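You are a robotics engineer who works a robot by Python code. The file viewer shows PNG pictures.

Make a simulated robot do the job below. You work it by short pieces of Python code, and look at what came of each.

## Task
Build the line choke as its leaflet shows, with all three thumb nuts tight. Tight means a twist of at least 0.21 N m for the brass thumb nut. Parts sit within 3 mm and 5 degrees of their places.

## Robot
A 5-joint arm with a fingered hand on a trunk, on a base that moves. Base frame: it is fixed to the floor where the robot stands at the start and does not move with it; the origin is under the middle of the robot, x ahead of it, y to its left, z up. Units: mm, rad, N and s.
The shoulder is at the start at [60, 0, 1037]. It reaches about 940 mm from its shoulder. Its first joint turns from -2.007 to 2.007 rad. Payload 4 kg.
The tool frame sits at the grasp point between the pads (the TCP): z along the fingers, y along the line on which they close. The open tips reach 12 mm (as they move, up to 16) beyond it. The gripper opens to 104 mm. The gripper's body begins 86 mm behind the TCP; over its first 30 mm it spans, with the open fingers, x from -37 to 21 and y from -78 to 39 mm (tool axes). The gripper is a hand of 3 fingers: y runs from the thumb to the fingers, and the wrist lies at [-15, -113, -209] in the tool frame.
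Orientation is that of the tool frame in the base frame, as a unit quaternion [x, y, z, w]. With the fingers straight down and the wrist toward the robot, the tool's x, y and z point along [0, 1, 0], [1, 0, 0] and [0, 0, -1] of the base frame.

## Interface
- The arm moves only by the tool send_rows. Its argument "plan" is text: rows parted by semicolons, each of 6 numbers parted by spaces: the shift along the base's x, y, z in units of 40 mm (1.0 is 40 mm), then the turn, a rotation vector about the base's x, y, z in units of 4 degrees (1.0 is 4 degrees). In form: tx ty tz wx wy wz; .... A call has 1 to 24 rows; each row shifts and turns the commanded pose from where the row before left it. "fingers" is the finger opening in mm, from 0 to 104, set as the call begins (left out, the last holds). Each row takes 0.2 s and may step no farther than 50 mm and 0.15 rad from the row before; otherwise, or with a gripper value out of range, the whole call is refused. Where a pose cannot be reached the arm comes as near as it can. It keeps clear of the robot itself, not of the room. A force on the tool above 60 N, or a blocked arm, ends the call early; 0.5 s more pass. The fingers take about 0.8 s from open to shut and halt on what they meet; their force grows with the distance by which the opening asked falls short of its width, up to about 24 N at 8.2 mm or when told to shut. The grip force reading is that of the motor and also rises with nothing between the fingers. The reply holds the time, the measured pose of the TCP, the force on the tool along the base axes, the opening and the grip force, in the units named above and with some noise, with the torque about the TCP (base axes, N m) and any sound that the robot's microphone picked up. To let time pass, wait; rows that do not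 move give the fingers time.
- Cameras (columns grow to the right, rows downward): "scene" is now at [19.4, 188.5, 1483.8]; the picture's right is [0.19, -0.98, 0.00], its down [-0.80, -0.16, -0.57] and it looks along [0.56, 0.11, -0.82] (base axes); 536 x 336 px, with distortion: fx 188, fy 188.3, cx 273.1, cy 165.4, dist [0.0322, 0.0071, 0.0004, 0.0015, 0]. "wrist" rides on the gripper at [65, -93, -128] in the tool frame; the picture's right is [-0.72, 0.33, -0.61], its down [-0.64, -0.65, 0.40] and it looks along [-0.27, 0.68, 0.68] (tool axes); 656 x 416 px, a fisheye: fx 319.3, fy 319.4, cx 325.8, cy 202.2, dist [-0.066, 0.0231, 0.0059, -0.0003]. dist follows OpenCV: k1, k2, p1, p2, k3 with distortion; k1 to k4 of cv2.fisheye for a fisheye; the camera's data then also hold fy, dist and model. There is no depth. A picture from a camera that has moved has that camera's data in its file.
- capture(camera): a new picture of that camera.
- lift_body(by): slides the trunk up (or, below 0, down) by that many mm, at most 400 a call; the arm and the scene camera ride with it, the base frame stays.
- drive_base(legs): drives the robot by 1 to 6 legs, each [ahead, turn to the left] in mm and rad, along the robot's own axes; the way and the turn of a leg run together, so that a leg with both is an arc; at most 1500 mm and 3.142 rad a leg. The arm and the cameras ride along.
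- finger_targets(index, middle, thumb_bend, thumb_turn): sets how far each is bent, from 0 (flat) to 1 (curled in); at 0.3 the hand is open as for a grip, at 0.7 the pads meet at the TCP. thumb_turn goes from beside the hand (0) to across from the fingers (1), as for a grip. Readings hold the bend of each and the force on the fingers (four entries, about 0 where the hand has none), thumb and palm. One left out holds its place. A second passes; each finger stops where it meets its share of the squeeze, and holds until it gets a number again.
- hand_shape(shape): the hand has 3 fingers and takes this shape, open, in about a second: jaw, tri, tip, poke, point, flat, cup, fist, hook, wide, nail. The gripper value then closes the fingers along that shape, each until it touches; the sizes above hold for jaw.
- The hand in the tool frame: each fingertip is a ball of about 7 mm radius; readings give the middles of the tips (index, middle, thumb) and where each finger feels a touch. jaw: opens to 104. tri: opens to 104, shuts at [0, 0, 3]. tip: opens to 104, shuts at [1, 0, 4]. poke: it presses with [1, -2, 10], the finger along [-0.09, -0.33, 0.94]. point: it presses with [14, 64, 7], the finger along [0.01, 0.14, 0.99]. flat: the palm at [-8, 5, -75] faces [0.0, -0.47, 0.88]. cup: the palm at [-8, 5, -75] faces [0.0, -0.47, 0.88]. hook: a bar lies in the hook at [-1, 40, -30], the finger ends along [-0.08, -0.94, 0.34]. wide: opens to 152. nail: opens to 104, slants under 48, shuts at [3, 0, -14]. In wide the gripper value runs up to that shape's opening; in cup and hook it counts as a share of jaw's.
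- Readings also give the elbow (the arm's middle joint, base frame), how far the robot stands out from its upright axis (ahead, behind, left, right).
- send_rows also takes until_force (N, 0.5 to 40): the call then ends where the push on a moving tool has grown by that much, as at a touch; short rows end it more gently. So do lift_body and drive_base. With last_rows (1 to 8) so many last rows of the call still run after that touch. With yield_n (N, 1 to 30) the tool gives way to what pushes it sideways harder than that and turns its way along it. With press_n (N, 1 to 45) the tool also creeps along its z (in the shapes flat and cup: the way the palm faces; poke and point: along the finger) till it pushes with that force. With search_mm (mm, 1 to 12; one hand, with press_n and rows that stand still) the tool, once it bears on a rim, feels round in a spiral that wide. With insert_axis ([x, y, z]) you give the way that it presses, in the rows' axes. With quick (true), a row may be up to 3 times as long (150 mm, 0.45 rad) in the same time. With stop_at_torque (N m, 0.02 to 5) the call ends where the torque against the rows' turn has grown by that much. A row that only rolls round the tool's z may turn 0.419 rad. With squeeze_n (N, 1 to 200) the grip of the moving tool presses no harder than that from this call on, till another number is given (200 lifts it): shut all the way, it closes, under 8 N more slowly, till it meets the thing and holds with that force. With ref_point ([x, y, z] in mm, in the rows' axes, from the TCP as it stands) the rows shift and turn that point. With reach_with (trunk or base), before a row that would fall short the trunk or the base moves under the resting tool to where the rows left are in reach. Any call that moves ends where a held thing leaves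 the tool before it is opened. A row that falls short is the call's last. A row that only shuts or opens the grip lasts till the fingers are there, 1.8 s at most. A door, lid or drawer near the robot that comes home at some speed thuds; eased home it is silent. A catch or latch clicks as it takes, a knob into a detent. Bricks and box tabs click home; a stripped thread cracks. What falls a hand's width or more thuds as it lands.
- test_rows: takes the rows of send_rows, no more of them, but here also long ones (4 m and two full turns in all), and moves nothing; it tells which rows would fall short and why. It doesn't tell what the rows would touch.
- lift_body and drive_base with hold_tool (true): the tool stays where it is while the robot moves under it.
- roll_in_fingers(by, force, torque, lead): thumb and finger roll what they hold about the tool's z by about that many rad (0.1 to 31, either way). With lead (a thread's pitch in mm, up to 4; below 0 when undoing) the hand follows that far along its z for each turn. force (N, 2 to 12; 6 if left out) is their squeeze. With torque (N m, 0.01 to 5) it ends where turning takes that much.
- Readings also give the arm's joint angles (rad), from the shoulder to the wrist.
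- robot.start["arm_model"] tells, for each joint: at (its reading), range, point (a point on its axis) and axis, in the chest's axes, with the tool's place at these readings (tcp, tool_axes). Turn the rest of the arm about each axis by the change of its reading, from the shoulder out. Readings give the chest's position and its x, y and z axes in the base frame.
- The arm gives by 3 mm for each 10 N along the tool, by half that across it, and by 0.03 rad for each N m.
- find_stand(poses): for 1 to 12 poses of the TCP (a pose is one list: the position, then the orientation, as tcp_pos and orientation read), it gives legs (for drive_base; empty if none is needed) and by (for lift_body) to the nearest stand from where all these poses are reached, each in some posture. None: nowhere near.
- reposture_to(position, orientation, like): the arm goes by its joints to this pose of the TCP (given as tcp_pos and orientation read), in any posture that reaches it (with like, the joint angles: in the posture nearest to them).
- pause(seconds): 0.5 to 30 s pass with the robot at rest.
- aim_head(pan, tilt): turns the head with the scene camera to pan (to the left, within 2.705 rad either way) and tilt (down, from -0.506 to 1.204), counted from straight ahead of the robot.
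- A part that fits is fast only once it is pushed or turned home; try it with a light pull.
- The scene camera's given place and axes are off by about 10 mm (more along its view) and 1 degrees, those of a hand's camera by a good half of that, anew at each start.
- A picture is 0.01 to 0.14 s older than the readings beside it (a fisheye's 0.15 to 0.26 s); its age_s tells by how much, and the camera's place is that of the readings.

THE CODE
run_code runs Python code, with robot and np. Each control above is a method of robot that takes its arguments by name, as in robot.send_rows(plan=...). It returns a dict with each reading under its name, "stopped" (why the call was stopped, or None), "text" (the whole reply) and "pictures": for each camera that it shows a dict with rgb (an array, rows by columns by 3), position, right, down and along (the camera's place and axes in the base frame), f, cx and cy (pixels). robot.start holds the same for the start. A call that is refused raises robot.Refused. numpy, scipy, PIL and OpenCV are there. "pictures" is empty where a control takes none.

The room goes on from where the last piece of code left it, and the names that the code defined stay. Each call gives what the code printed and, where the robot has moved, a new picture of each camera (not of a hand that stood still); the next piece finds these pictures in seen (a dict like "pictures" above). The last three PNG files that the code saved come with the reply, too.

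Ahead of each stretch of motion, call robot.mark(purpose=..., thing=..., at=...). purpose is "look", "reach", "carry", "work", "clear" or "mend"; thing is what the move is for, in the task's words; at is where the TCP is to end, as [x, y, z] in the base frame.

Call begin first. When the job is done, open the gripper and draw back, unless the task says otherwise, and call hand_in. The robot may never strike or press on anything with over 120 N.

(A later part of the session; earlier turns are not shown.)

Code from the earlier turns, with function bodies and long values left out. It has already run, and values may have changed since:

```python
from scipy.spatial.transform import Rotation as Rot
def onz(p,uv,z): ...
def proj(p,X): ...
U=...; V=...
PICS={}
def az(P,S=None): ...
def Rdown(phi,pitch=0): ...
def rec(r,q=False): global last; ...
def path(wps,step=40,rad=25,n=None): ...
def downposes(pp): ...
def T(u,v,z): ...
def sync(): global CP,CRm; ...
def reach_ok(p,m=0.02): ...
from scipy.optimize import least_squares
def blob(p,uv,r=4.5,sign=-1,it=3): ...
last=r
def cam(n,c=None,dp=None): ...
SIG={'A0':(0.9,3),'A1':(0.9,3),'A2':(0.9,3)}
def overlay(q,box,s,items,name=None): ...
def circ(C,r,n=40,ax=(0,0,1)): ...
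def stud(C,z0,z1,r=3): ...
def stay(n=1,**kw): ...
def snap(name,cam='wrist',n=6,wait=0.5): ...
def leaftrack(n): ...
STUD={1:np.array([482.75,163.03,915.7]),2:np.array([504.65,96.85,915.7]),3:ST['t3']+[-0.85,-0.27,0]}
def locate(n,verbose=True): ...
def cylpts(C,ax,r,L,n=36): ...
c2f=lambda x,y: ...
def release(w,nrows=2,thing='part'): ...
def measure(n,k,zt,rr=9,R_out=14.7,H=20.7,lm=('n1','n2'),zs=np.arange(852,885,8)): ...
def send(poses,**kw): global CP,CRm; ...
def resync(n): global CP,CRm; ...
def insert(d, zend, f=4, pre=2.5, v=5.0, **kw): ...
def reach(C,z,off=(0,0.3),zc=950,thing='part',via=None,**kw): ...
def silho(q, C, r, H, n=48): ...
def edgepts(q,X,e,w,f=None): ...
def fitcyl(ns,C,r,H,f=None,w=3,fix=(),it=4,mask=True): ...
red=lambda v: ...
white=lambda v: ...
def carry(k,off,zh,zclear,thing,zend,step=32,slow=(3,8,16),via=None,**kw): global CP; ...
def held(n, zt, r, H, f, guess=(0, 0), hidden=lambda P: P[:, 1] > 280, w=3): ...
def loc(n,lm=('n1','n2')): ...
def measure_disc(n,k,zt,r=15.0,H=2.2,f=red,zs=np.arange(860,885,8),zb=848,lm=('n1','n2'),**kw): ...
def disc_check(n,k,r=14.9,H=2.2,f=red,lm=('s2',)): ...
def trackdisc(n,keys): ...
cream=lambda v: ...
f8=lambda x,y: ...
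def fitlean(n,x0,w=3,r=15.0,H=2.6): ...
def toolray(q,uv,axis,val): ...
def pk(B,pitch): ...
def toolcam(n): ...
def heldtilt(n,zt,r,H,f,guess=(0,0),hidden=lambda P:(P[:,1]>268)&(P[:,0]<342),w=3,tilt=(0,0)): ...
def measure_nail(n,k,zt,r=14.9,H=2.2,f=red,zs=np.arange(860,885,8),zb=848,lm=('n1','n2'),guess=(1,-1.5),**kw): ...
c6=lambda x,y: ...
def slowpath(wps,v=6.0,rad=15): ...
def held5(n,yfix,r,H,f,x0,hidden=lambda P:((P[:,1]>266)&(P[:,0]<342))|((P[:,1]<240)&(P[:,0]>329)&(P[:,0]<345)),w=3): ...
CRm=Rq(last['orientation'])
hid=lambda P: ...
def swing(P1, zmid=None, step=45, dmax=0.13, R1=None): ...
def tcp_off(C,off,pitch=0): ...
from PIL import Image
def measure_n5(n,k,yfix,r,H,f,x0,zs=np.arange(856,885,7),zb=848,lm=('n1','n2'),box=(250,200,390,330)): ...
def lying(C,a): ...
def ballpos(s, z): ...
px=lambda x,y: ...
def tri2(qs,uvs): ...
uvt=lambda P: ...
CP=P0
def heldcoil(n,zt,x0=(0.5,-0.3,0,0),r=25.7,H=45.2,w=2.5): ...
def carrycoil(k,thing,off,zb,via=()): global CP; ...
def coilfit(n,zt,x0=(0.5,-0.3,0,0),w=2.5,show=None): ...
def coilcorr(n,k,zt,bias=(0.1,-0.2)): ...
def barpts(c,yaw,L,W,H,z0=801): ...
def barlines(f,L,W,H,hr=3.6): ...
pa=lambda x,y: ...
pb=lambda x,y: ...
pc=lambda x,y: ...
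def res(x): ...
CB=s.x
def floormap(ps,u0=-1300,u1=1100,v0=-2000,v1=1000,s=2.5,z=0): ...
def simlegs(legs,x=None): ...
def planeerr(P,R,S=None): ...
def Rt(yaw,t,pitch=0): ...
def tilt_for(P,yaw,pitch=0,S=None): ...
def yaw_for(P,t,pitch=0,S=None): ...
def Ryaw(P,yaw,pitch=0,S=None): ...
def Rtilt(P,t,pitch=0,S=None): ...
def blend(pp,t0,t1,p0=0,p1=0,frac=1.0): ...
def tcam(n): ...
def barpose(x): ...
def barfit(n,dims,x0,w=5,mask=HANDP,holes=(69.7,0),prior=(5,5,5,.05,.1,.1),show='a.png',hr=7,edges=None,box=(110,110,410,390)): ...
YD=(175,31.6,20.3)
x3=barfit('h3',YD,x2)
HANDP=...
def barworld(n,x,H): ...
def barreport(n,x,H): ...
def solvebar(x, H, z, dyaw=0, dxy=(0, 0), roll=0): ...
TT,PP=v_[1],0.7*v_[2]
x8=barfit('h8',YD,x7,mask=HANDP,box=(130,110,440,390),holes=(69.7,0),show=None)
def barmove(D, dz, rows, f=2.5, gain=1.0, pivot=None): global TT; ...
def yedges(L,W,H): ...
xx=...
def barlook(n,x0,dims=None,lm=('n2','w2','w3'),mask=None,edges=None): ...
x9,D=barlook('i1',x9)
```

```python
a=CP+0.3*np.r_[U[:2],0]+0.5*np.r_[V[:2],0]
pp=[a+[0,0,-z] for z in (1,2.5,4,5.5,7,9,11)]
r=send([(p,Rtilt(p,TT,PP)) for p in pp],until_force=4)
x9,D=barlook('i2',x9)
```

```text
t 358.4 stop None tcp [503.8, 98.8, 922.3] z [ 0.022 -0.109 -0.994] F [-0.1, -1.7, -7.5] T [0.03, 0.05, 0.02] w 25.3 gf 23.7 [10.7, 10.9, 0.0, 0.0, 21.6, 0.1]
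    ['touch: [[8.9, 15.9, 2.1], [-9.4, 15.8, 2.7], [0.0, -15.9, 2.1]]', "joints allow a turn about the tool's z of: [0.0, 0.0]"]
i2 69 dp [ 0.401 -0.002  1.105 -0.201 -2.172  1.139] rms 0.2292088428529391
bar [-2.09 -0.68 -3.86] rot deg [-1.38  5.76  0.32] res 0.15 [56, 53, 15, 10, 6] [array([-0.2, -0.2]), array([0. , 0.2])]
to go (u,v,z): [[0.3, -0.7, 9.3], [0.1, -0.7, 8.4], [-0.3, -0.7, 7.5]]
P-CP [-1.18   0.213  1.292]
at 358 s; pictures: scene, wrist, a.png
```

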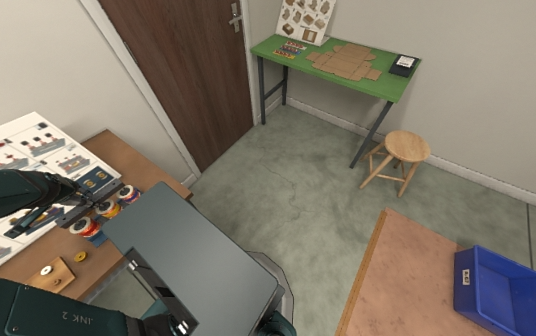

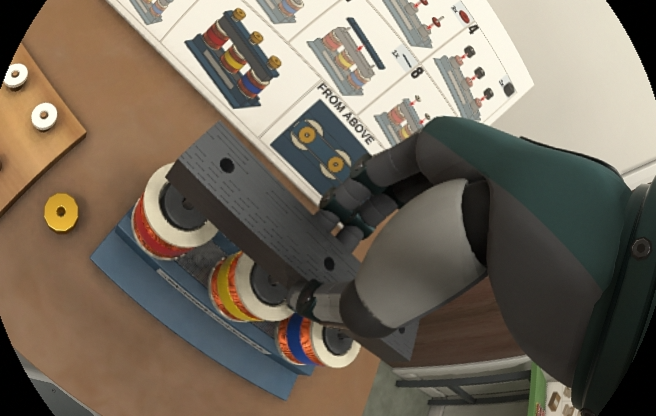

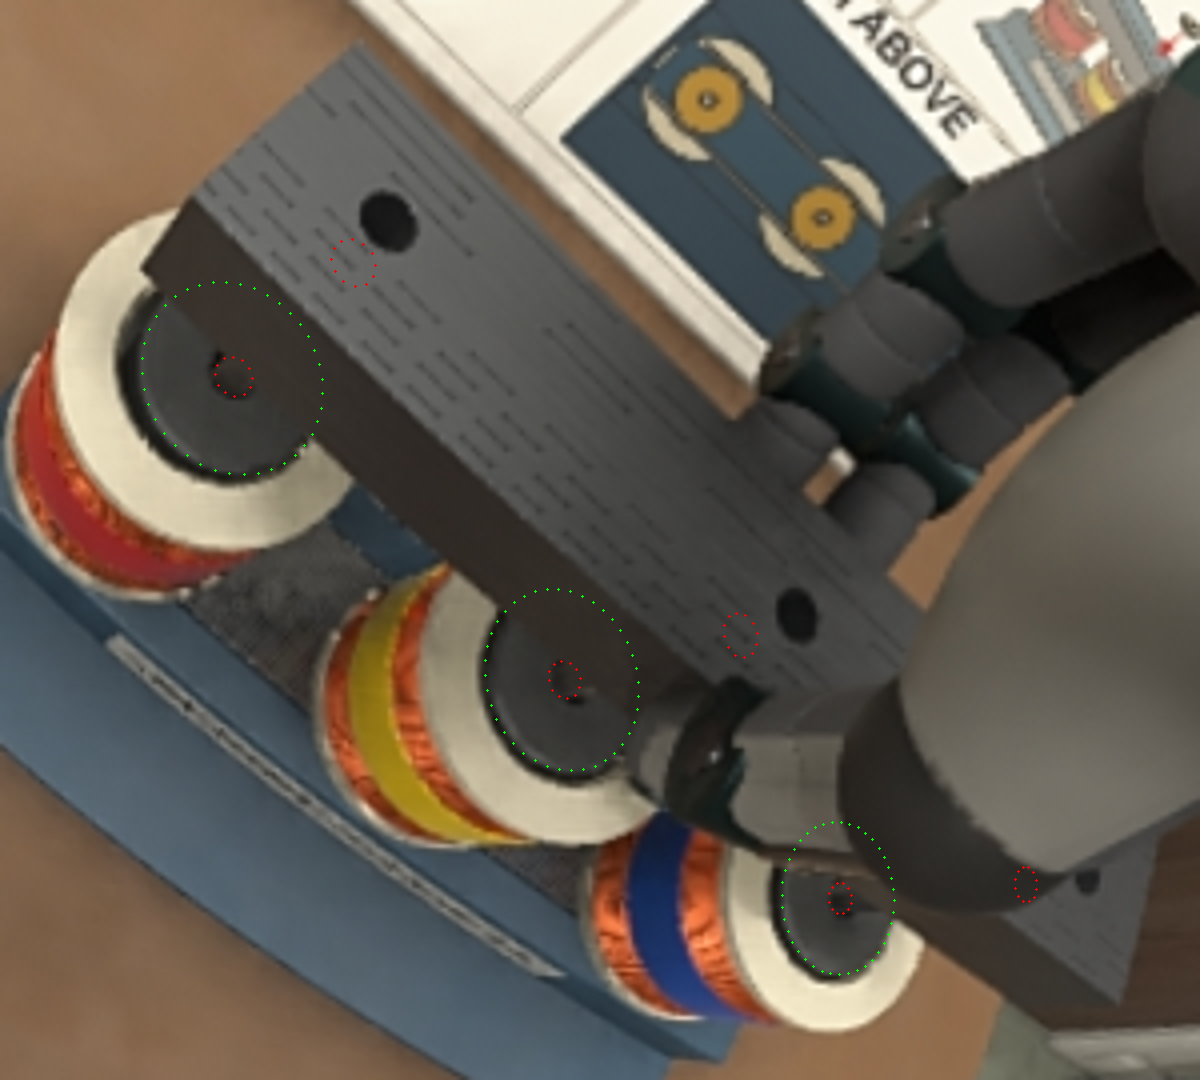

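```python
a=CP-0.5*np.r_[V[:2],0]
pp=[a+[0,0,-z] for z in (3,8,13,18,23,28,32,35,37,39)]
r=send([(p,Rtilt(p,TT,PP)) for p in pp],until_force=9)
x9,D=barlook('i3',x9)
Image.fromarray(PICS['i3']['rgb']).resize((1312,832),Image.LANCZOS).save('w.png')
```

```text
t 360.7 stop stopped in row 9: the force on the tool changed by as much as was asked; the commanded pose now lies on the row's line, as far along as the tool got tcp [509.9, 101.4, 906.7] z [ 0.048 -0.101 -0.994] F [-1.9, 3.4, 0.6] T [-0.04, 0.0, 0.0] w 14.9 gf 24.0 [0.0, 0.0, 0.0, 0.0, 3.3, 0.1]
    ['touch: [-, -, [-2.4, -6.3, -9.1]]', "joints allow a turn about the tool's z of: [0.0, 0.0]", "stopped in row 9: the force on the tool changed by as much as was asked; the commanded pose now lies on the row's line, as far along as the tool got"]
i3 62 dp [ 0.357  0.065  0.245 -0.892 -0.264  1.011] rms 0.2545648798569412
bar [-3.54 -1.27 -3.35] rot deg [ 2.1   6.82 -0.31] res 0.53 [38, 52, 8, 10, 4] [array([-0.1, -0.2]), array([ 0.3, -0.2])]
to go (u,v,z): [[-3.6, 0.1, 26.8], [-4.2, 0.1, 27.1], [-4.9, 0.1, 27.4]]
P-CP [ 3.959  2.846 -1.536]
at 361 s; pictures: scene, wrist, a.png, w.png
```

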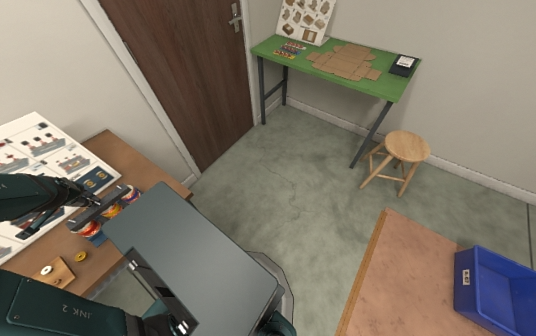

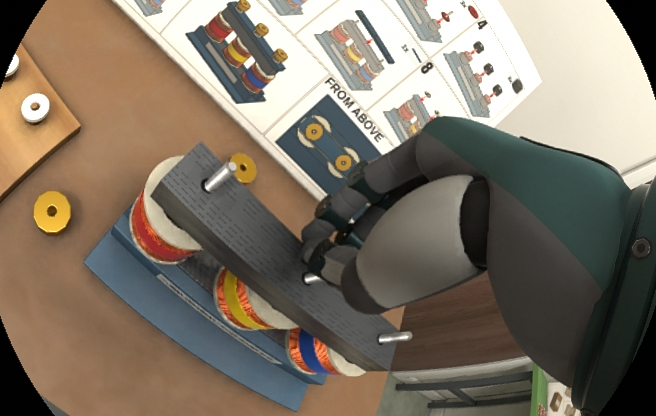

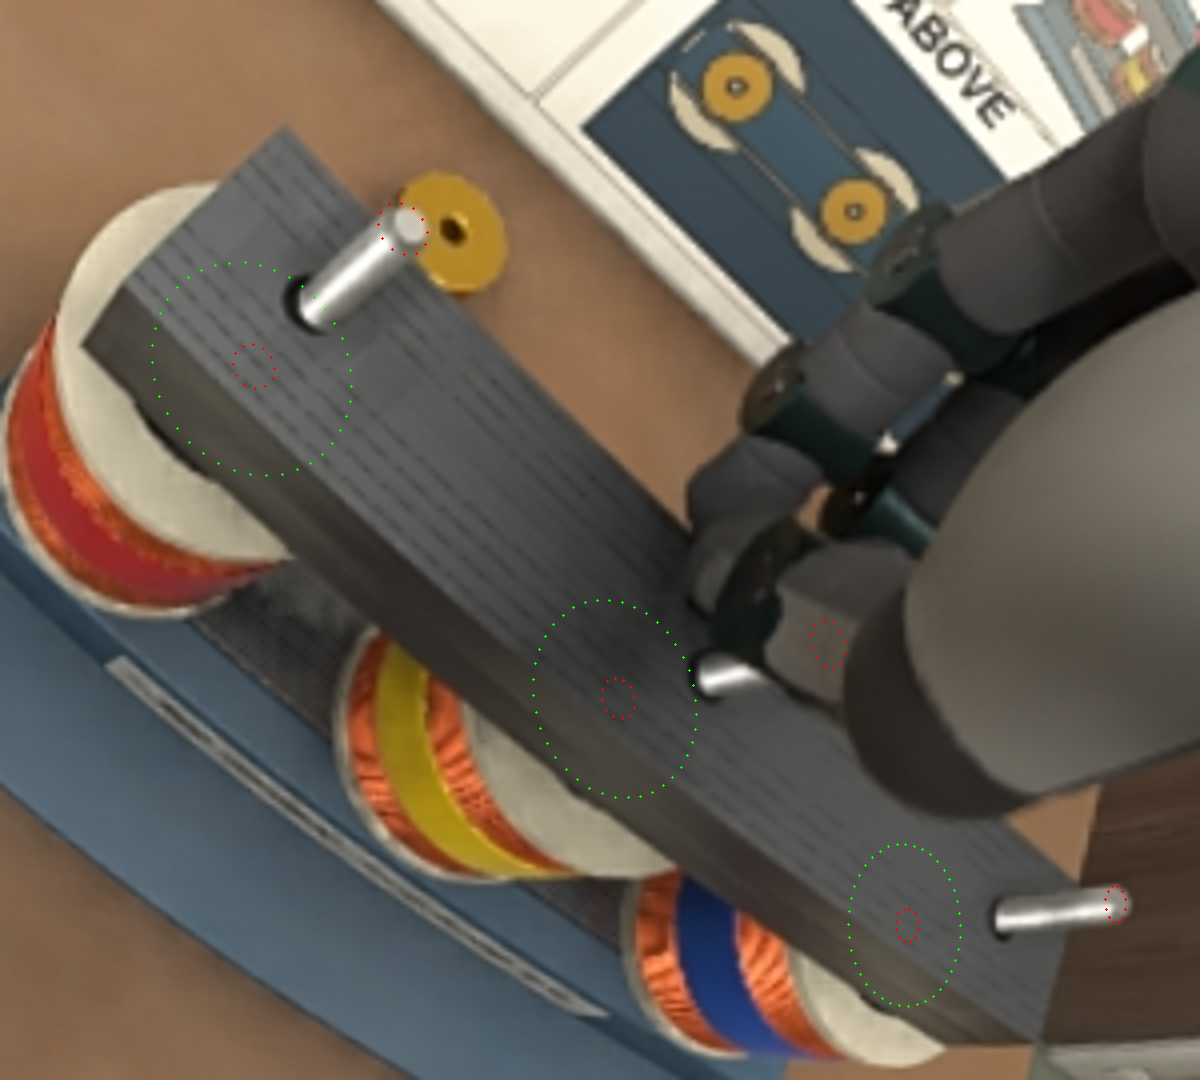

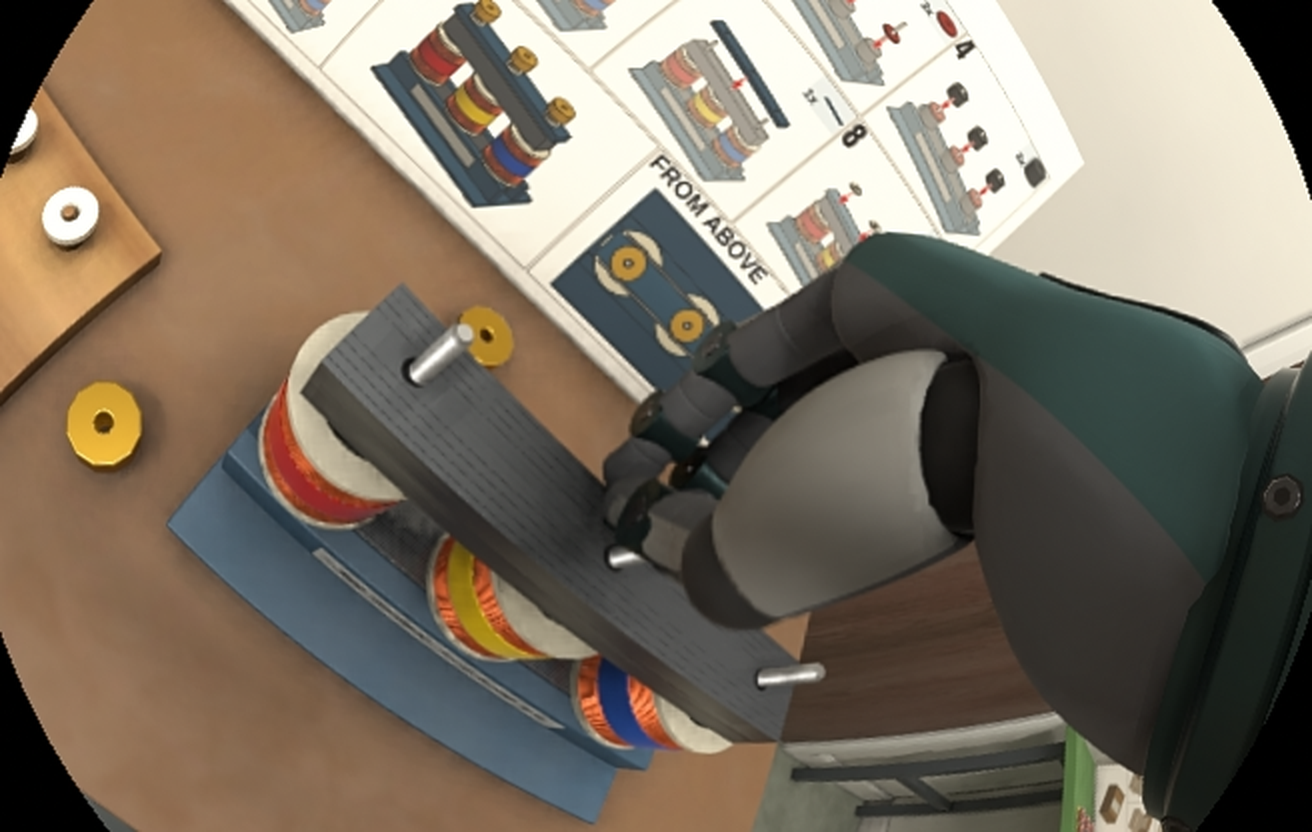

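```python
sync()
robot.mark(purpose='clear',thing='yoke bar',at=[CP[0],CP[1],950])
r=stay(2,fingers=54)
sync(); print(planeerr(CP,CRm))
q=loc('i4',('n2','w2','w3'))
zs=[]
for k in STUD:
    pass
L_,W_,H_=YD; sl=np.arctan2(*(STUD[1]-STUD[3])[1::-1])
overlay(q,(130,110,440,390),4,barlines(barpts(STUD[2][:2],sl,*YD,z0=873.6),*YD),'a.png')
q8=cam('f8'); print([uvt(onz(q8,np.array(p,float),810)) for p in ((331,377),)],[uvt(onz(cam('f0'),np.array(p,float),810)) for p in ((104,256),)],[uvt(onz(cam('c4'),np.array(p,float),810)) for p in ((167,82),(74,199))])
```

```text
t 363.4 stop None tcp [509.4, 100.5, 905.0] z [ 0.048 -0.104 -0.993] F [-0.7, -0.4, -0.1] T [0.03, -0.01, -0.02] w 53.9 gf 0.0 [0.0, 0.0, 0.1, 0.1, 0.0, 0.0]
    ['mean force: [-0.16, 2.1, 0.27]', "joints allow a turn about the tool's z of: [0.0, 0.0]"]
-0.002414565625270278
i4 59 dp [ 0.05   0.108  0.318  0.134 -0.523  0.523] rms 0.26573895034300365
[array([414.6, 266.3, 810. ])] [array([520.5, 257.5, 810. ])] [array([519.1, 257.2, 810. ]), array([417.7, 258. , 810. ])]
at 363 s; pictures: scene, wrist, a.png
```

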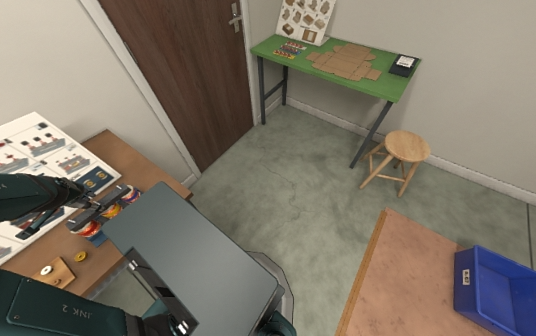

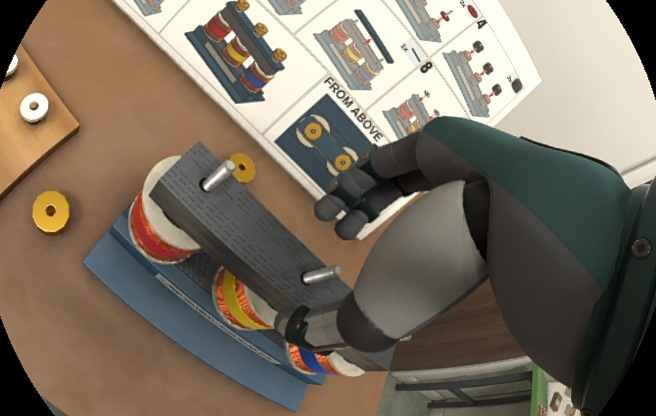

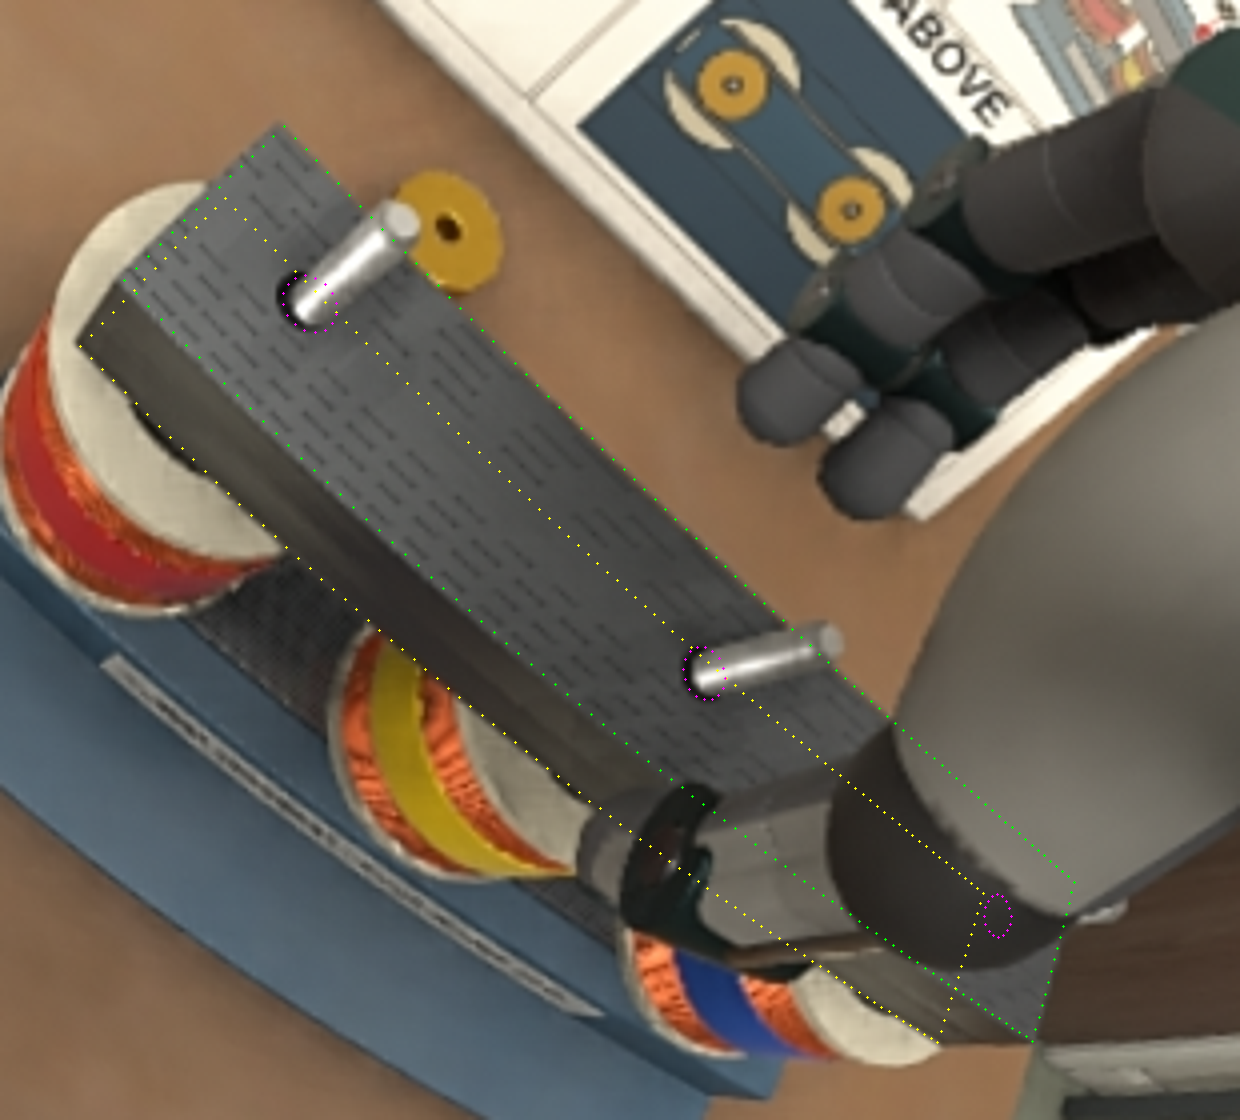

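```python
CD=(189.1,25.7,5.1)
def barframe(c,yaw): a=np.array([np.cos(yaw),np.sin(yaw),0]); return np.r_[c[:2],801.],a,np.array([-a[1],a[0],0])
cb_,ab,nb=barframe(CB[:2],CB[2])
MID=np.array([-8.4,42,3.8])
B0=cb_+55*ab+(12.85+6.7+4)*nb+[0,0,8.0]; G,Rg=tcp_off(B0,MID); print(G,uvt(G))
robot.mark(purpose='reach',thing='clamp bar',at=list(G))
t0=np.arcsin(CRm[2,0])*1.0; print(np.degrees(t0))
pp=path([[CP[0],CP[1],945],T(505,130,945),G+[0,0,90],G+[0,0,30]],step=42,rad=35)
print(len(pp)); assert all(reach_ok(p,0.005) for p in pp)
r=send(blend(pp,t0,0,frac=0.6)+[(pp[-1],Rdown(az(pp[-1])))],fingers=70)
p=snap('j0'); q=cam('j0')
overlay(q,(60,90,420,400),3,barlines(barpts(CB[:2],CB[2],*CD),*CD),'a.png'); print(q['P']-CP,last['fingertips'])
```

```text
[343.185 544.862 812.8  ] [500.3 405.4 812.8]
-6.525995475272205
15
t 367.5 stop None tcp [342.7, 543.1, 841.0] z [-0.003 -0.01  -1.   ] F [-0.4, 0.6, -0.1] T [0.01, -0.02, 0.0] w 66.5 gf 0.2 [0.0, 0.0, 0.0, 0.0, 0.1, 0.0]
    ["joints allow a turn about the tool's z of: [0.0, 0.0]"]
[-0.506 -0.726 -2.524] [[9.0, 41.5, 3.2], [-8.9, 41.8, 3.7], [-0.3, -43.1, 3.1]]
at 368 s; pictures: scene, wrist, a.png
```

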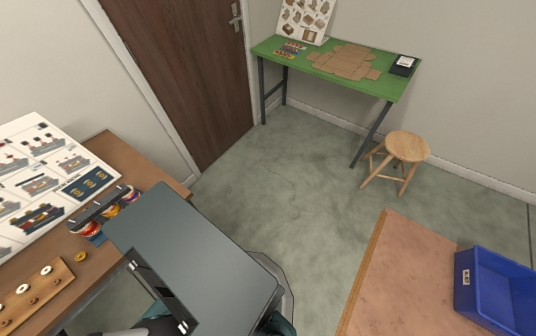

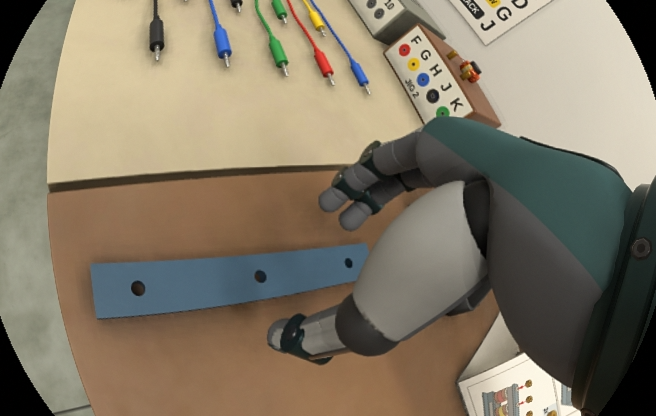

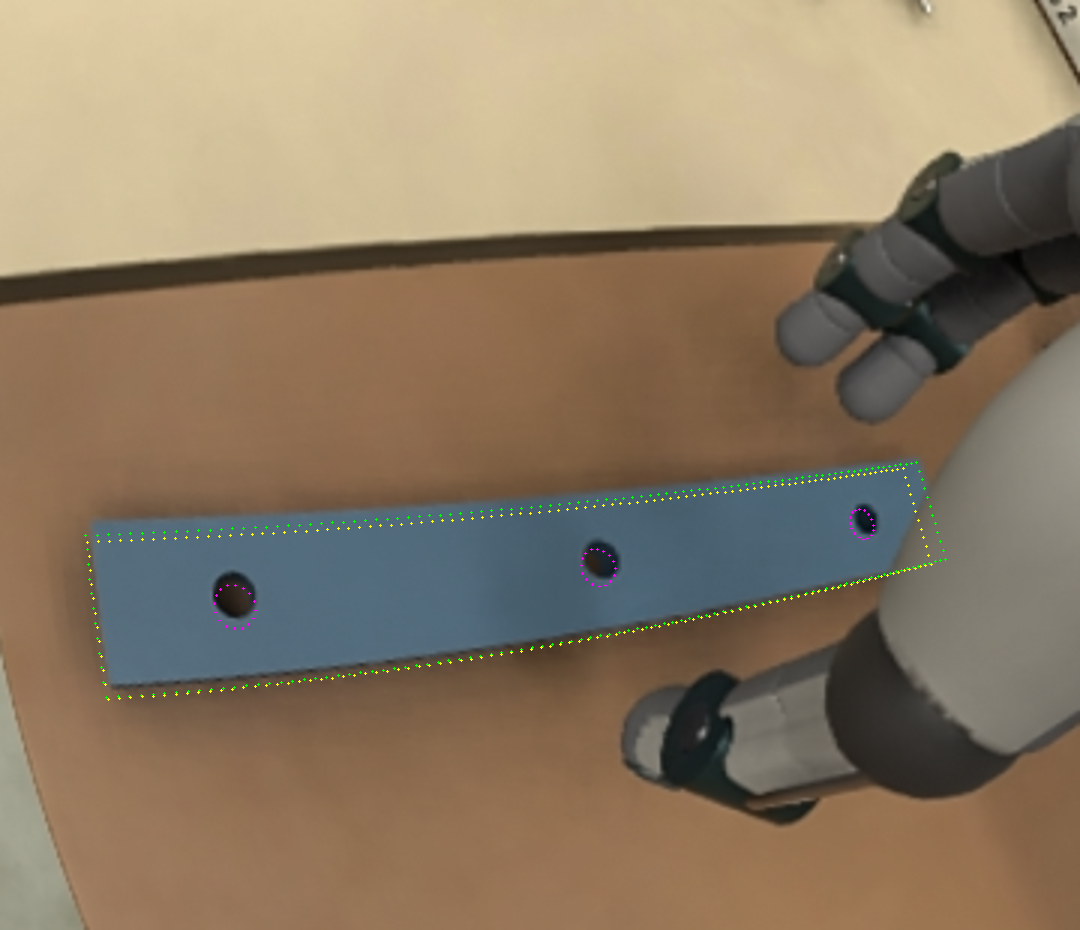

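```python
def flatbar(n,c,yaw,zt=806.1,which=(-69.7,0,69.7),r=8,freez=True):
    q=cam(n); f=barpts(c,yaw,0,0,0,z0=zt); uvs=[blob(PICS[n],proj(q,f(s,0)),r if np.linalg.norm(f(s,0)-q['position'])>190 else r*1.3,it=6) for s in which]
    def res(x):
        f=barpts(x[:2],x[2],0,0,0,z0=x[3]); return np.r_[np.concatenate([proj(q,f(s,0))-uv for s,uv in zip(which,uvs)]),(x[3]-zt)*(0.02 if freez else 10)]
    s=least_squares(res,[c[0],c[1],yaw,zt]); x=s.x
    print('bar at',uvt([x[0],x[1],x[3]]),'yaw rel U',round(np.degrees(x[2])-18.78,1),'res',np.abs(s.fun).max().round(2)); return x
xb=flatbar('j0',CB[:2]+1.5*nb[:2],CB[2])
resync('j0'); print(CP,last['tcp_pos'])
cb_,ab,nb=barframe(xb[:2],xb[2])
B0=cb_+55*ab+(12.85+6.7+3.5)*nb+[0,0,7.0]; G,Rg=tcp_off(B0,[-8.9,41.8,3.7]); print(G)
pp=[G+[0,0,z] for z in (20,12,7,4,2.5,1,-0.5,-2)]
r=send(downposes(pp),until_force=2.5)
print(last['fingertips'])
```

```text
bar at [481.  409.5 807.9] yaw rel U -7.2 res 0.04
[342.679 544.136 840.276] [342.7, 543.1, 841.0]
[343.041 545.557 811.7  ]
t 369.6 stop None tcp [343.6, 545.4, 811.3] z [ 0.002 -0.001 -1.   ] F [0.5, 0.8, 1.2] T [0.08, -0.05, 0.0] w 66.5 gf 0.1 [0.1, 2.4, 0.0, 0.1, 0.0, 0.0]
    ['touch: [-, [-12.5, 42.4, 12.1], -]', "joints allow a turn about the tool's z of: [0.0, 0.0]"]
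[[9.0, 41.5, 3.2], [-8.9, 41.8, 3.7], [-0.3, -43.1, 3.1]]
at 370 s; pictures: scene, wrist
```

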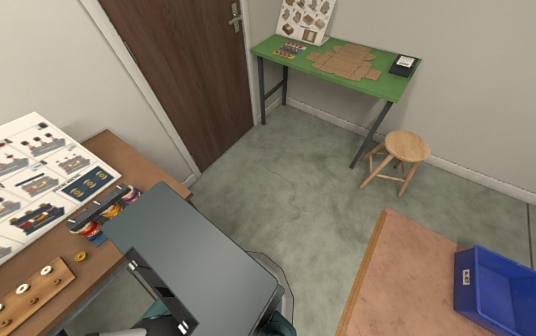

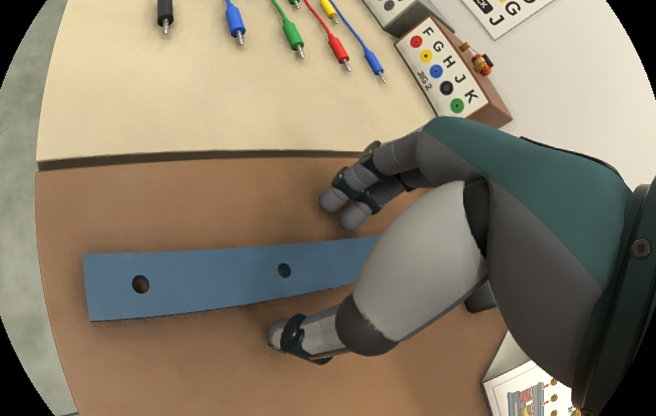

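```python
def arcpush(ball,piv,ang,z,off,step=9.0):
    rad=np.linalg.norm((ball-piv)[:2]); n=2
    while True:
        w=np.minimum(1,np.minimum((np.arange(n)+1)/2.5,(n-np.arange(n))/2.5))
        if rad*abs(ang)*w.max()/w.sum()<=step: break
        n+=1
    out=[]
    for s in np.cumsum(w)/w.sum():
        B=piv+Rot.from_rotvec([0,0,ang*s]).apply(ball-piv); P,R=tcp_off(B,off); P[2]=z; out.append((P,R))
    return out
off=np.array([-8.9,41.8,3.7]); ball=CP+CRm@off; piv=cb_-70*ab
poses=[(CP+[0,0,2.3],CRm)]+arcpush(ball,piv,np.radians(-27),CP[2]+2.3,off)
robot.mark(purpose='work',thing='clamp bar',at=list(poses[-1][0]))
r=send(poses); print(last.get('touch'))
p=snap('j1'); q=cam('j1')
Image.fromarray(p['rgb']).resize((1312,832),Image.LANCZOS).save('w.png')
```

```text
t 371.9 stop None tcp [349.8, 489.1, 813.4] z [ 0.006  0.004 -1.   ] F [-0.5, -0.1, -0.6] T [0.01, 0.01, 0.01] w 67.2 gf 0.1 [0.1, 0.2, 0.1, 0.1, 0.0, 0.0]
    ["joints allow a turn about the tool's z of: [0.0, 0.0]"]
None
at 372 s; pictures: scene, wrist, w.png
```

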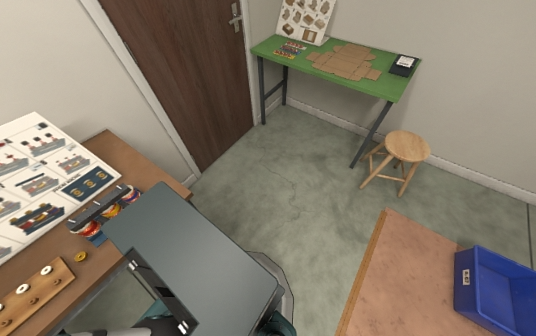

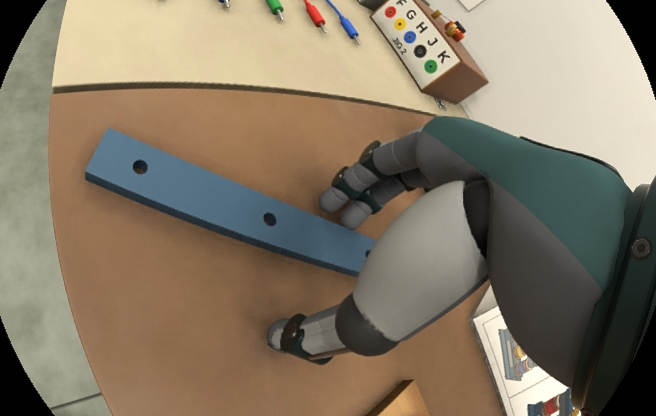

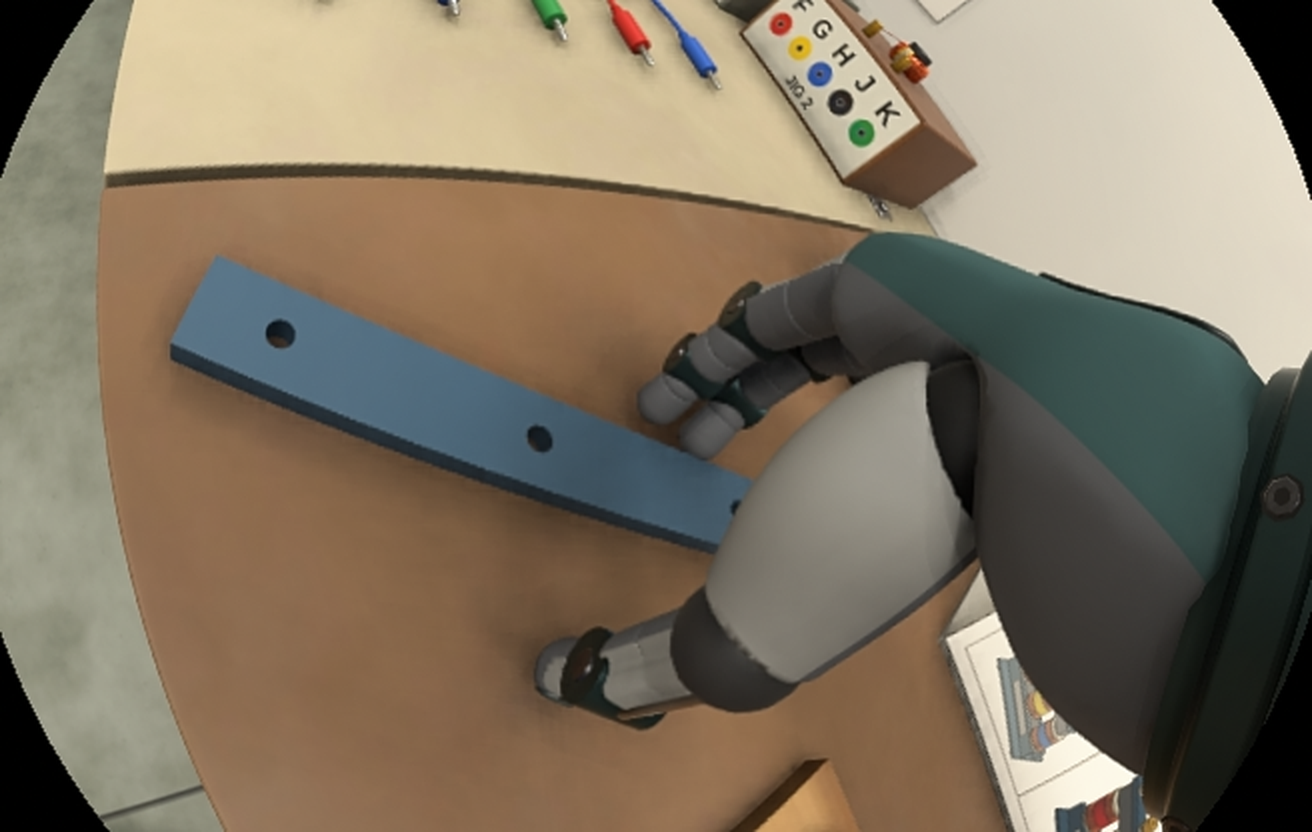

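```python
q=cam('j1'); A_=onz(q,np.array([140,167.]),806.1); B_=onz(q,np.array([270,219.]),806.1)
xb1=flatbar('j1',B_[:2],np.arctan2(*(B_-A_)[1::-1]),which=(-69.7,0))
xb0=flatbar('j0',xb[:2],xb[2],zt=xb1[3],freez=False)
dth=xb1[2]-xb0[2]; Rm=Rot.from_rotvec([0,0,dth]).as_matrix()[:2,:2]
icr=np.linalg.solve(np.eye(2)-Rm,xb1[:2]-Rm@xb0[:2]); print(np.degrees(dth),'icr along',(icr-xb0[:2])@ab[:2],(icr-xb0[:2])@nb[:2])
for ang in (-12,-14,-16,-18):
    Rm=Rot.from_rotvec([0,0,np.radians(ang)]).as_matrix()[:2,:2]; c1,a1,n1=barframe(xb1[:2],xb1[2]); pv=xb1[:2]+a1[:2]*((icr-xb0[:2])@ab[:2])
    c=pv+Rm@(xb1[:2]-pv); yaw=xb1[2]+np.radians(ang); P=np.r_[c,794]
    print(ang,uvt(P),'tilt',np.degrees(tilt_for(P,yaw+np.pi/2)),'far corner',uvt(barpts(c,yaw,*CD)(94.5,-13)))
```

```text
bar at [471.8 381.2 808. ] yaw rel U -32.1 res 0.04
bar at [481.  409.5 808. ] yaw rel U -7.2 res 0.11
-24.88648049980928 icr along -69.06611354788411 -2.188737795253604
-12 [462.9 369.8 794. ] tilt -5.16670598338838 far corner [521.7 294.7 806.1]
-14 [461.2 368.1 794. ] tilt -3.7701448789619896 far corner [517.4 291.  806.1]
-16 [459.4 366.5 794. ] tilt -2.377312909166469 far corner [512.9 287.4 806.1]
-18 [457.6 364.9 794. ] tilt -0.9843511266928051 far corner [508.3 284.1 806.1]
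at 372 s; pictures: none, as the robot has not moved
```

```python
c1,a1,n1=barframe(xb1[:2],xb1[2]); piv=c1-69*a1; ball=CP+CRm@off
poses=arcpush(ball,piv,np.radians(-15.3),CP[2]-0.3,off)
cc=piv+Rot.from_rotvec([0,0,np.radians(-15)]).apply(c1-piv); yy=xb1[2]+np.radians(-15)
G=np.r_[cc[:2],828]-2.5*Rdown(yy+np.pi/2)[:,0]; t=tilt_for(G,yy+np.pi/2); e=poses[-1][0]
CPs=CP.copy(); CP=e.copy(); pp=path([e+[1.5,1.5,12],G],step=16,rad=8); CP=CPs
r=send(poses)
robot.mark(purpose='reach',thing='clamp bar',at=[G[0],G[1],794])
r=send(blend(pp,0,t))
r=robot.hand_shape(shape='nail'); rec(r)
p=snap('j2'); xb2=flatbar('j2',cc[:2],yy,which=(-69.7,0)); print(cam('j2')['P']-CP)
```

```text
t 373.4 stop None tcp [340.9, 456.2, 812.1] z [ 0.003  0.001 -1.   ] F [-0.7, 0.4, 0.1] T [-0.01, -0.03, -0.02] w 68.1 gf 0.1 [0.0, 0.1, 0.0, 0.0, 0.0, 0.1]
    ["joints allow a turn about the tool's z of: [0.0, 0.0]"]
t 374.9 stop None tcp [319.0, 495.5, 827.8] z [ 0.049 -0.025 -0.998] F [-0.1, -0.3, 0.3] T [0.01, -0.01, 0.01] w 67.8 gf 0.0 [0.0, 0.0, 0.1, 0.1, 0.0, 0.0]
    ["joints allow a turn about the tool's z of: [0.0, 0.0]"]
t 375.8 stop None tcp [319.3, 495.4, 827.7] z [ 0.049 -0.025 -0.998] F [-0.2, 0.8, 0.9] T [-0.01, -0.03, 0.01] w 94.8 gf 0.0 [0.0, 0.0, 0.1, 0.0, 0.0, 0.0]
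bar at [460.3 367.4 808.5] yaw rel U -49.7 res 0.05
[-0.329  0.684 -0.015]
at 377 s; pictures: scene, wrist
```

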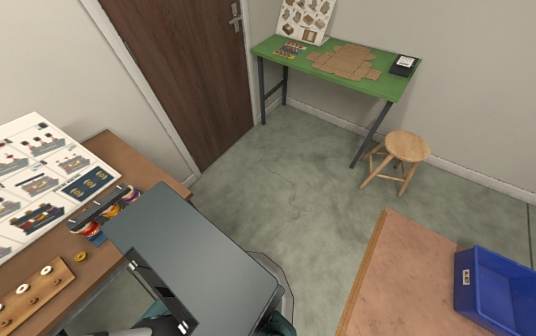

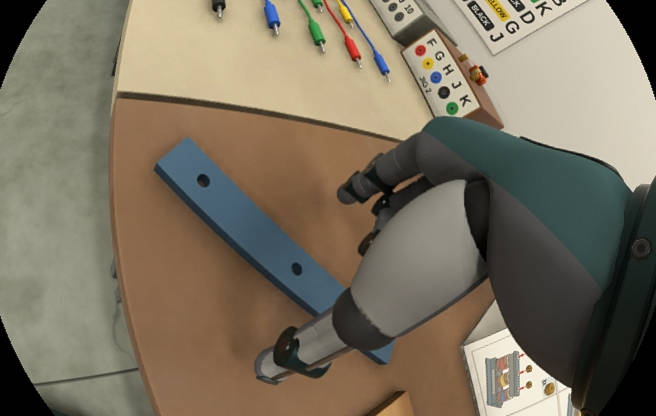

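```python
t=np.radians(-2.2); Rg=Rtilt(np.r_[xb2[:2],794],t); print('yaw mismatch',np.degrees(np.arctan2(Rg[1,1],Rg[0,1])-xb2[2]-np.pi/2))
G=np.r_[xb2[:2],803.5]-Rg@[1.2,-0.5,-9.5]-(cam('j2')['P']-CP)*[1,1,0]*0.5; G[2]=797.5
pp=[np.array([G[0],G[1],z]) for z in (826,820,811,803,799,797.5)]
r=send([(p,Rtilt(p,t)) for p in pp],fingers=36,squeeze_n=8)
print(last['fingertips'])
snap('j3'); 
def cedges(L,W,H): return [((-L/2,W/2,0),(L/2,W/2,0)),((-L/2,-W/2,0),(L/2,-W/2,0)),((L/2,-W/2,0),(L/2,W/2,0)),((-L/2,-W/2,H),(L/2,-W/2,H)),((-L/2,-W/2,0),(-L/2,W/2,0))]
NAILP=np.array([[283,312],[298,298],[298,275],[322,268],[342,280],[356,268],[352,240],[332,236],[328,212],[370,150],[420,110],[656,110],[656,416],[440,416],[440,310],[408,345],[380,364],[350,356],[305,360],[283,345]],np.float32)
xc=barfit('j3',CD,np.array([1.2,-0.5,-8.5,0,0.04,0]),mask=NAILP,holes=(69.7,0),edges=cedges(*CD),w=5,prior=(4,4,4,.01,.1,.1),box=(130,100,440,390),hr=7.5)
```

```text
yaw mismatch 1.3989940420510103
t 380.2 stop None tcp [322.0, 495.1, 797.4] z [ 0.036 -0.014 -0.999] F [0.8, -0.4, -0.8] T [-0.02, 0.01, -0.01] w 36.2 gf 0.1 [0.0, 0.0, 0.0, 0.0, 0.0, 0.0]
    ["joints allow a turn about the tool's z of: [0.0, 0.0]"]
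[[1.3, 24.3, -14.3], [-9.9, -3.8, -47.8], [0.9, -25.6, -15.0]]
bar [  0.64  -0.67 -10.12] rot deg [-1.05  2.34  0.91] res 0.3 [45, 53, 12, 46, 12] [array([0.8, 1.2]), array([0.1, 0.4])]
at 380 s; pictures: scene, wrist, a.png
```

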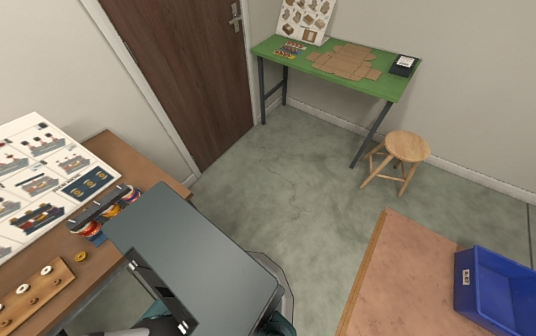

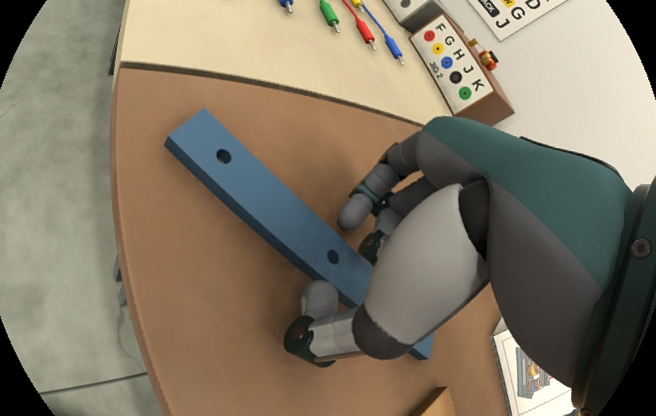

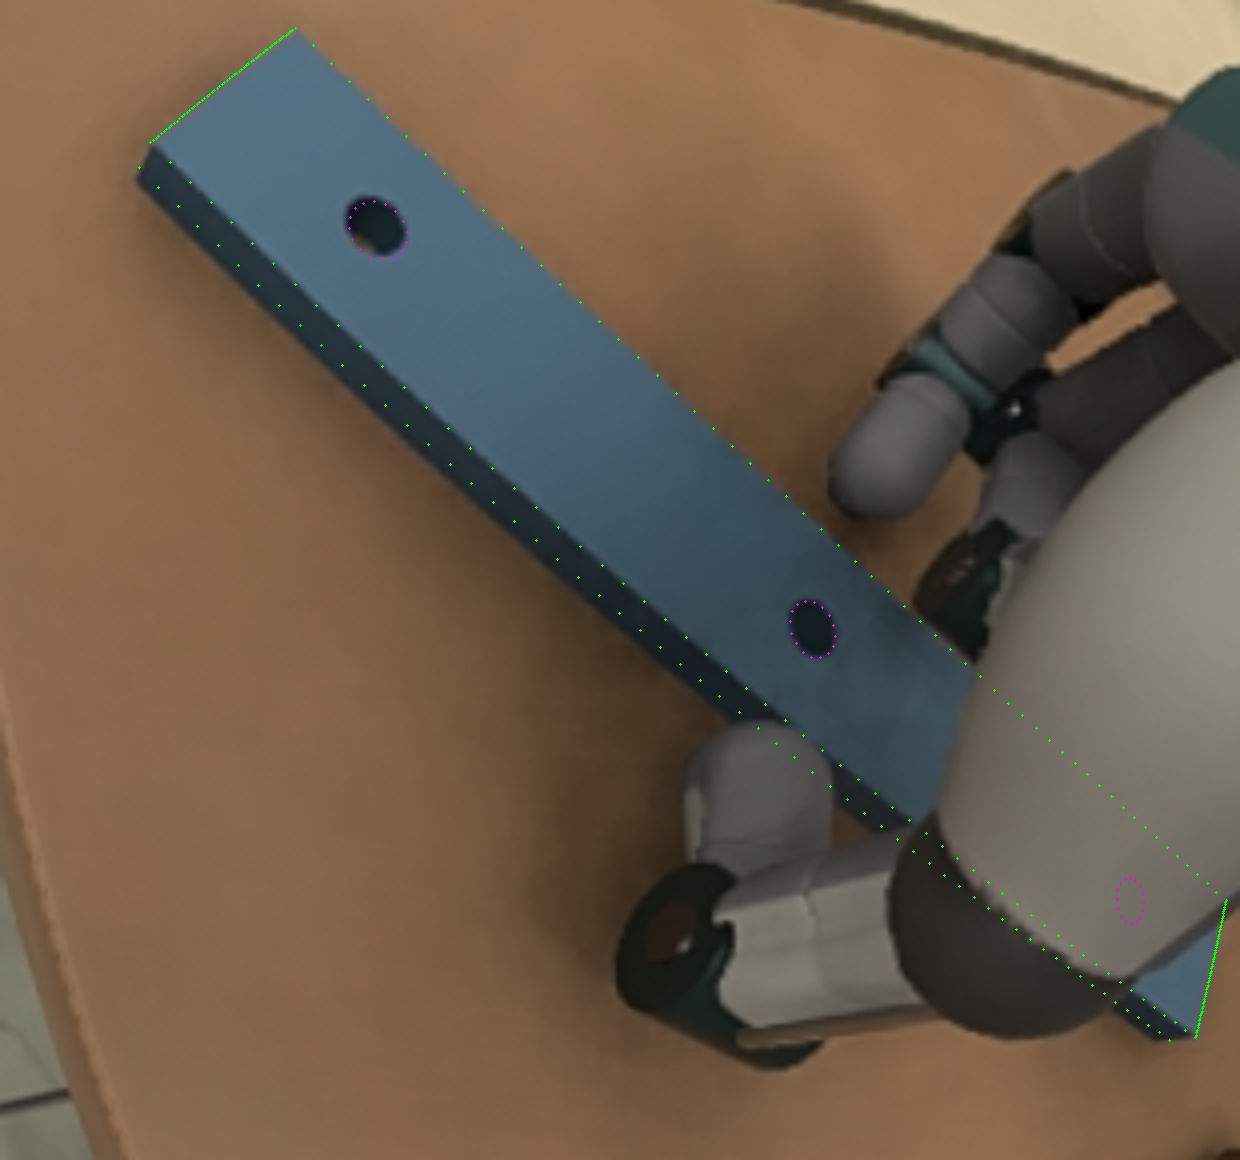

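```python
for dims in ((188,25.3,7.5),(187,25.3,8),(186,25.2,8),(186,25,8.5),(188,25.7,8)):
    print(dims,end=' '); xc=barfit('j3',dims,np.array([0.6,-0.7,-10,-0.012,0.04,0.016]),mask=NAILP,holes=(69.7,0),edges=cedges(*dims),w=2.5,prior=(4,4,4,.01,.1,.1),show=None,hr=7.5)
r=stay(3,press_n=3); print(last.get('touch'))
```

```text
(188, 25.3, 7.5) bar [  0.84  -1.44 -11.05] rot deg [-1.21  2.58  0.77] res 0.27 [45, 53, 12, 49, 12] [array([0.3, 0.8]), array([0.5, 0.8])]
(187, 25.3, 8) bar [  1.25  -1.41 -11.17] rot deg [-1.31  2.26  1.  ] res 0.11 [44, 52, 12, 49, 12] [array([-0.2,  0. ]), array([0.1, 0.2])]
(186, 25.2, 8) bar [  1.53  -1.83 -11.71] rot deg [-1.25  2.26  1.  ] res 0.11 [44, 52, 12, 49, 12] [array([-0.7, -0.5]), array([0.1, 0.2])]
(186, 25, 8.5) bar [  1.55  -1.65 -11.55] rot deg [-2.12  2.12  1.12] res 0.16 [44, 52, 12, 49, 12] [array([-0.7, -0.5]), array([-0., -0.])]
(188, 25.7, 8) bar [  1.03  -0.84 -10.52] rot deg [-0.73  2.16  1.06] res 0.1 [45, 54, 12, 49, 12] [array([0.3, 0.4]), array([-0.1, -0.1])]
t 381.0 stop None tcp [319.6, 496.8, 793.9] z [ 0.036 -0.014 -0.999] F [0.7, 0.6, 0.0] T [0.01, 0.0, 0.03] w 36.3 gf 0.0 [0.0, 0.0, 0.1, 0.0, 0.0, 0.0]
    ['mean force: [0.06, 0.3, -0.11]', "joints allow a turn about the tool's z of: [0.0, 0.0]"]
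None
at 381 s; pictures: scene, wrist
```

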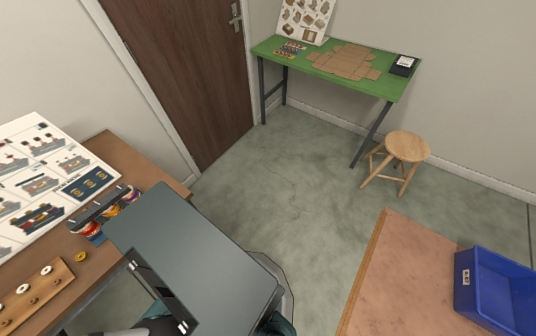

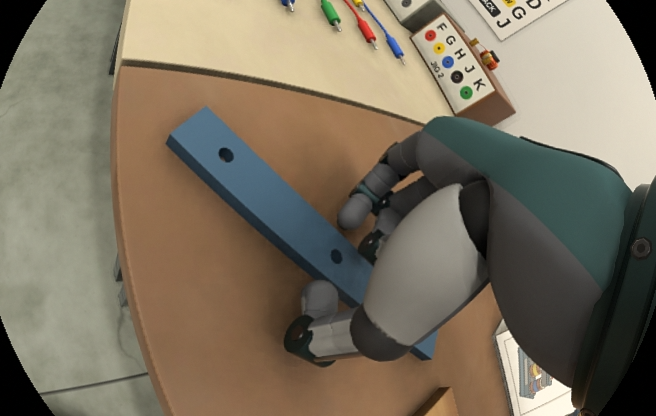

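```python
CD=(187.5,25.5,8.0)
def cfit(n,x0,show=None,w=3.5,prior=(4,4,2,.02,.15,.1)): return barfit(n,CD,np.array(x0,float),mask=NAILP,holes=(69.7,0),edges=cedges(*CD),w=w,prior=prior,show=show,hr=7.5,box=(130,100,440,390))
snap('j4',wait=0.2); xc=cfit('j4',[-1.5,-1,-14.3,-0.015,0.04,0.017])
dx=np.clip(xc[0]-1.0,-3,3)
a=CP+CRm@[dx*0.7,0,0]
r=send([(a,CRm),(a,CRm),(a,CRm)],press_n=3); print(last.get('touch'))
snap('j5',wait=0.2); xc=cfit('j5',xc-[dx*.7,0,1,0,0,0])
```

```text
bar [  0.66  -1.29 -12.88] rot deg [-1.11  2.18  1.04] res 0.11 [41, 54, 12, 51, 11] [array([0.1, 0.1]), array([-0.,  0.])]
t 381.9 stop None tcp [320.2, 497.8, 793.0] z [ 0.034 -0.013 -0.999] F [1.3, 0.5, 4.3] T [0.06, 0.05, 0.02] w 36.8 gf 0.1 [3.6, 0.1, 0.0, 0.0, 0.5, 0.0]
    ['mean force: [0.99, 0.63, 3.05]', 'touch: [[5.3, 21.6, -6.7], -, [1.0, -25.7, -7.4]]', "joints allow a turn about the tool's z of: [0.0, 0.0]"]
[[5.3, 21.6, -6.7], None, [1.0, -25.7, -7.4]]
bar [  0.74  -1.51 -15.  ] rot deg [-0.88  2.16  1.03] res 0.1 [39, 54, 12, 51, 6] [array([0.1, 0.1]), array([-0., -0.])]
at 382 s; pictures: scene, wrist
```

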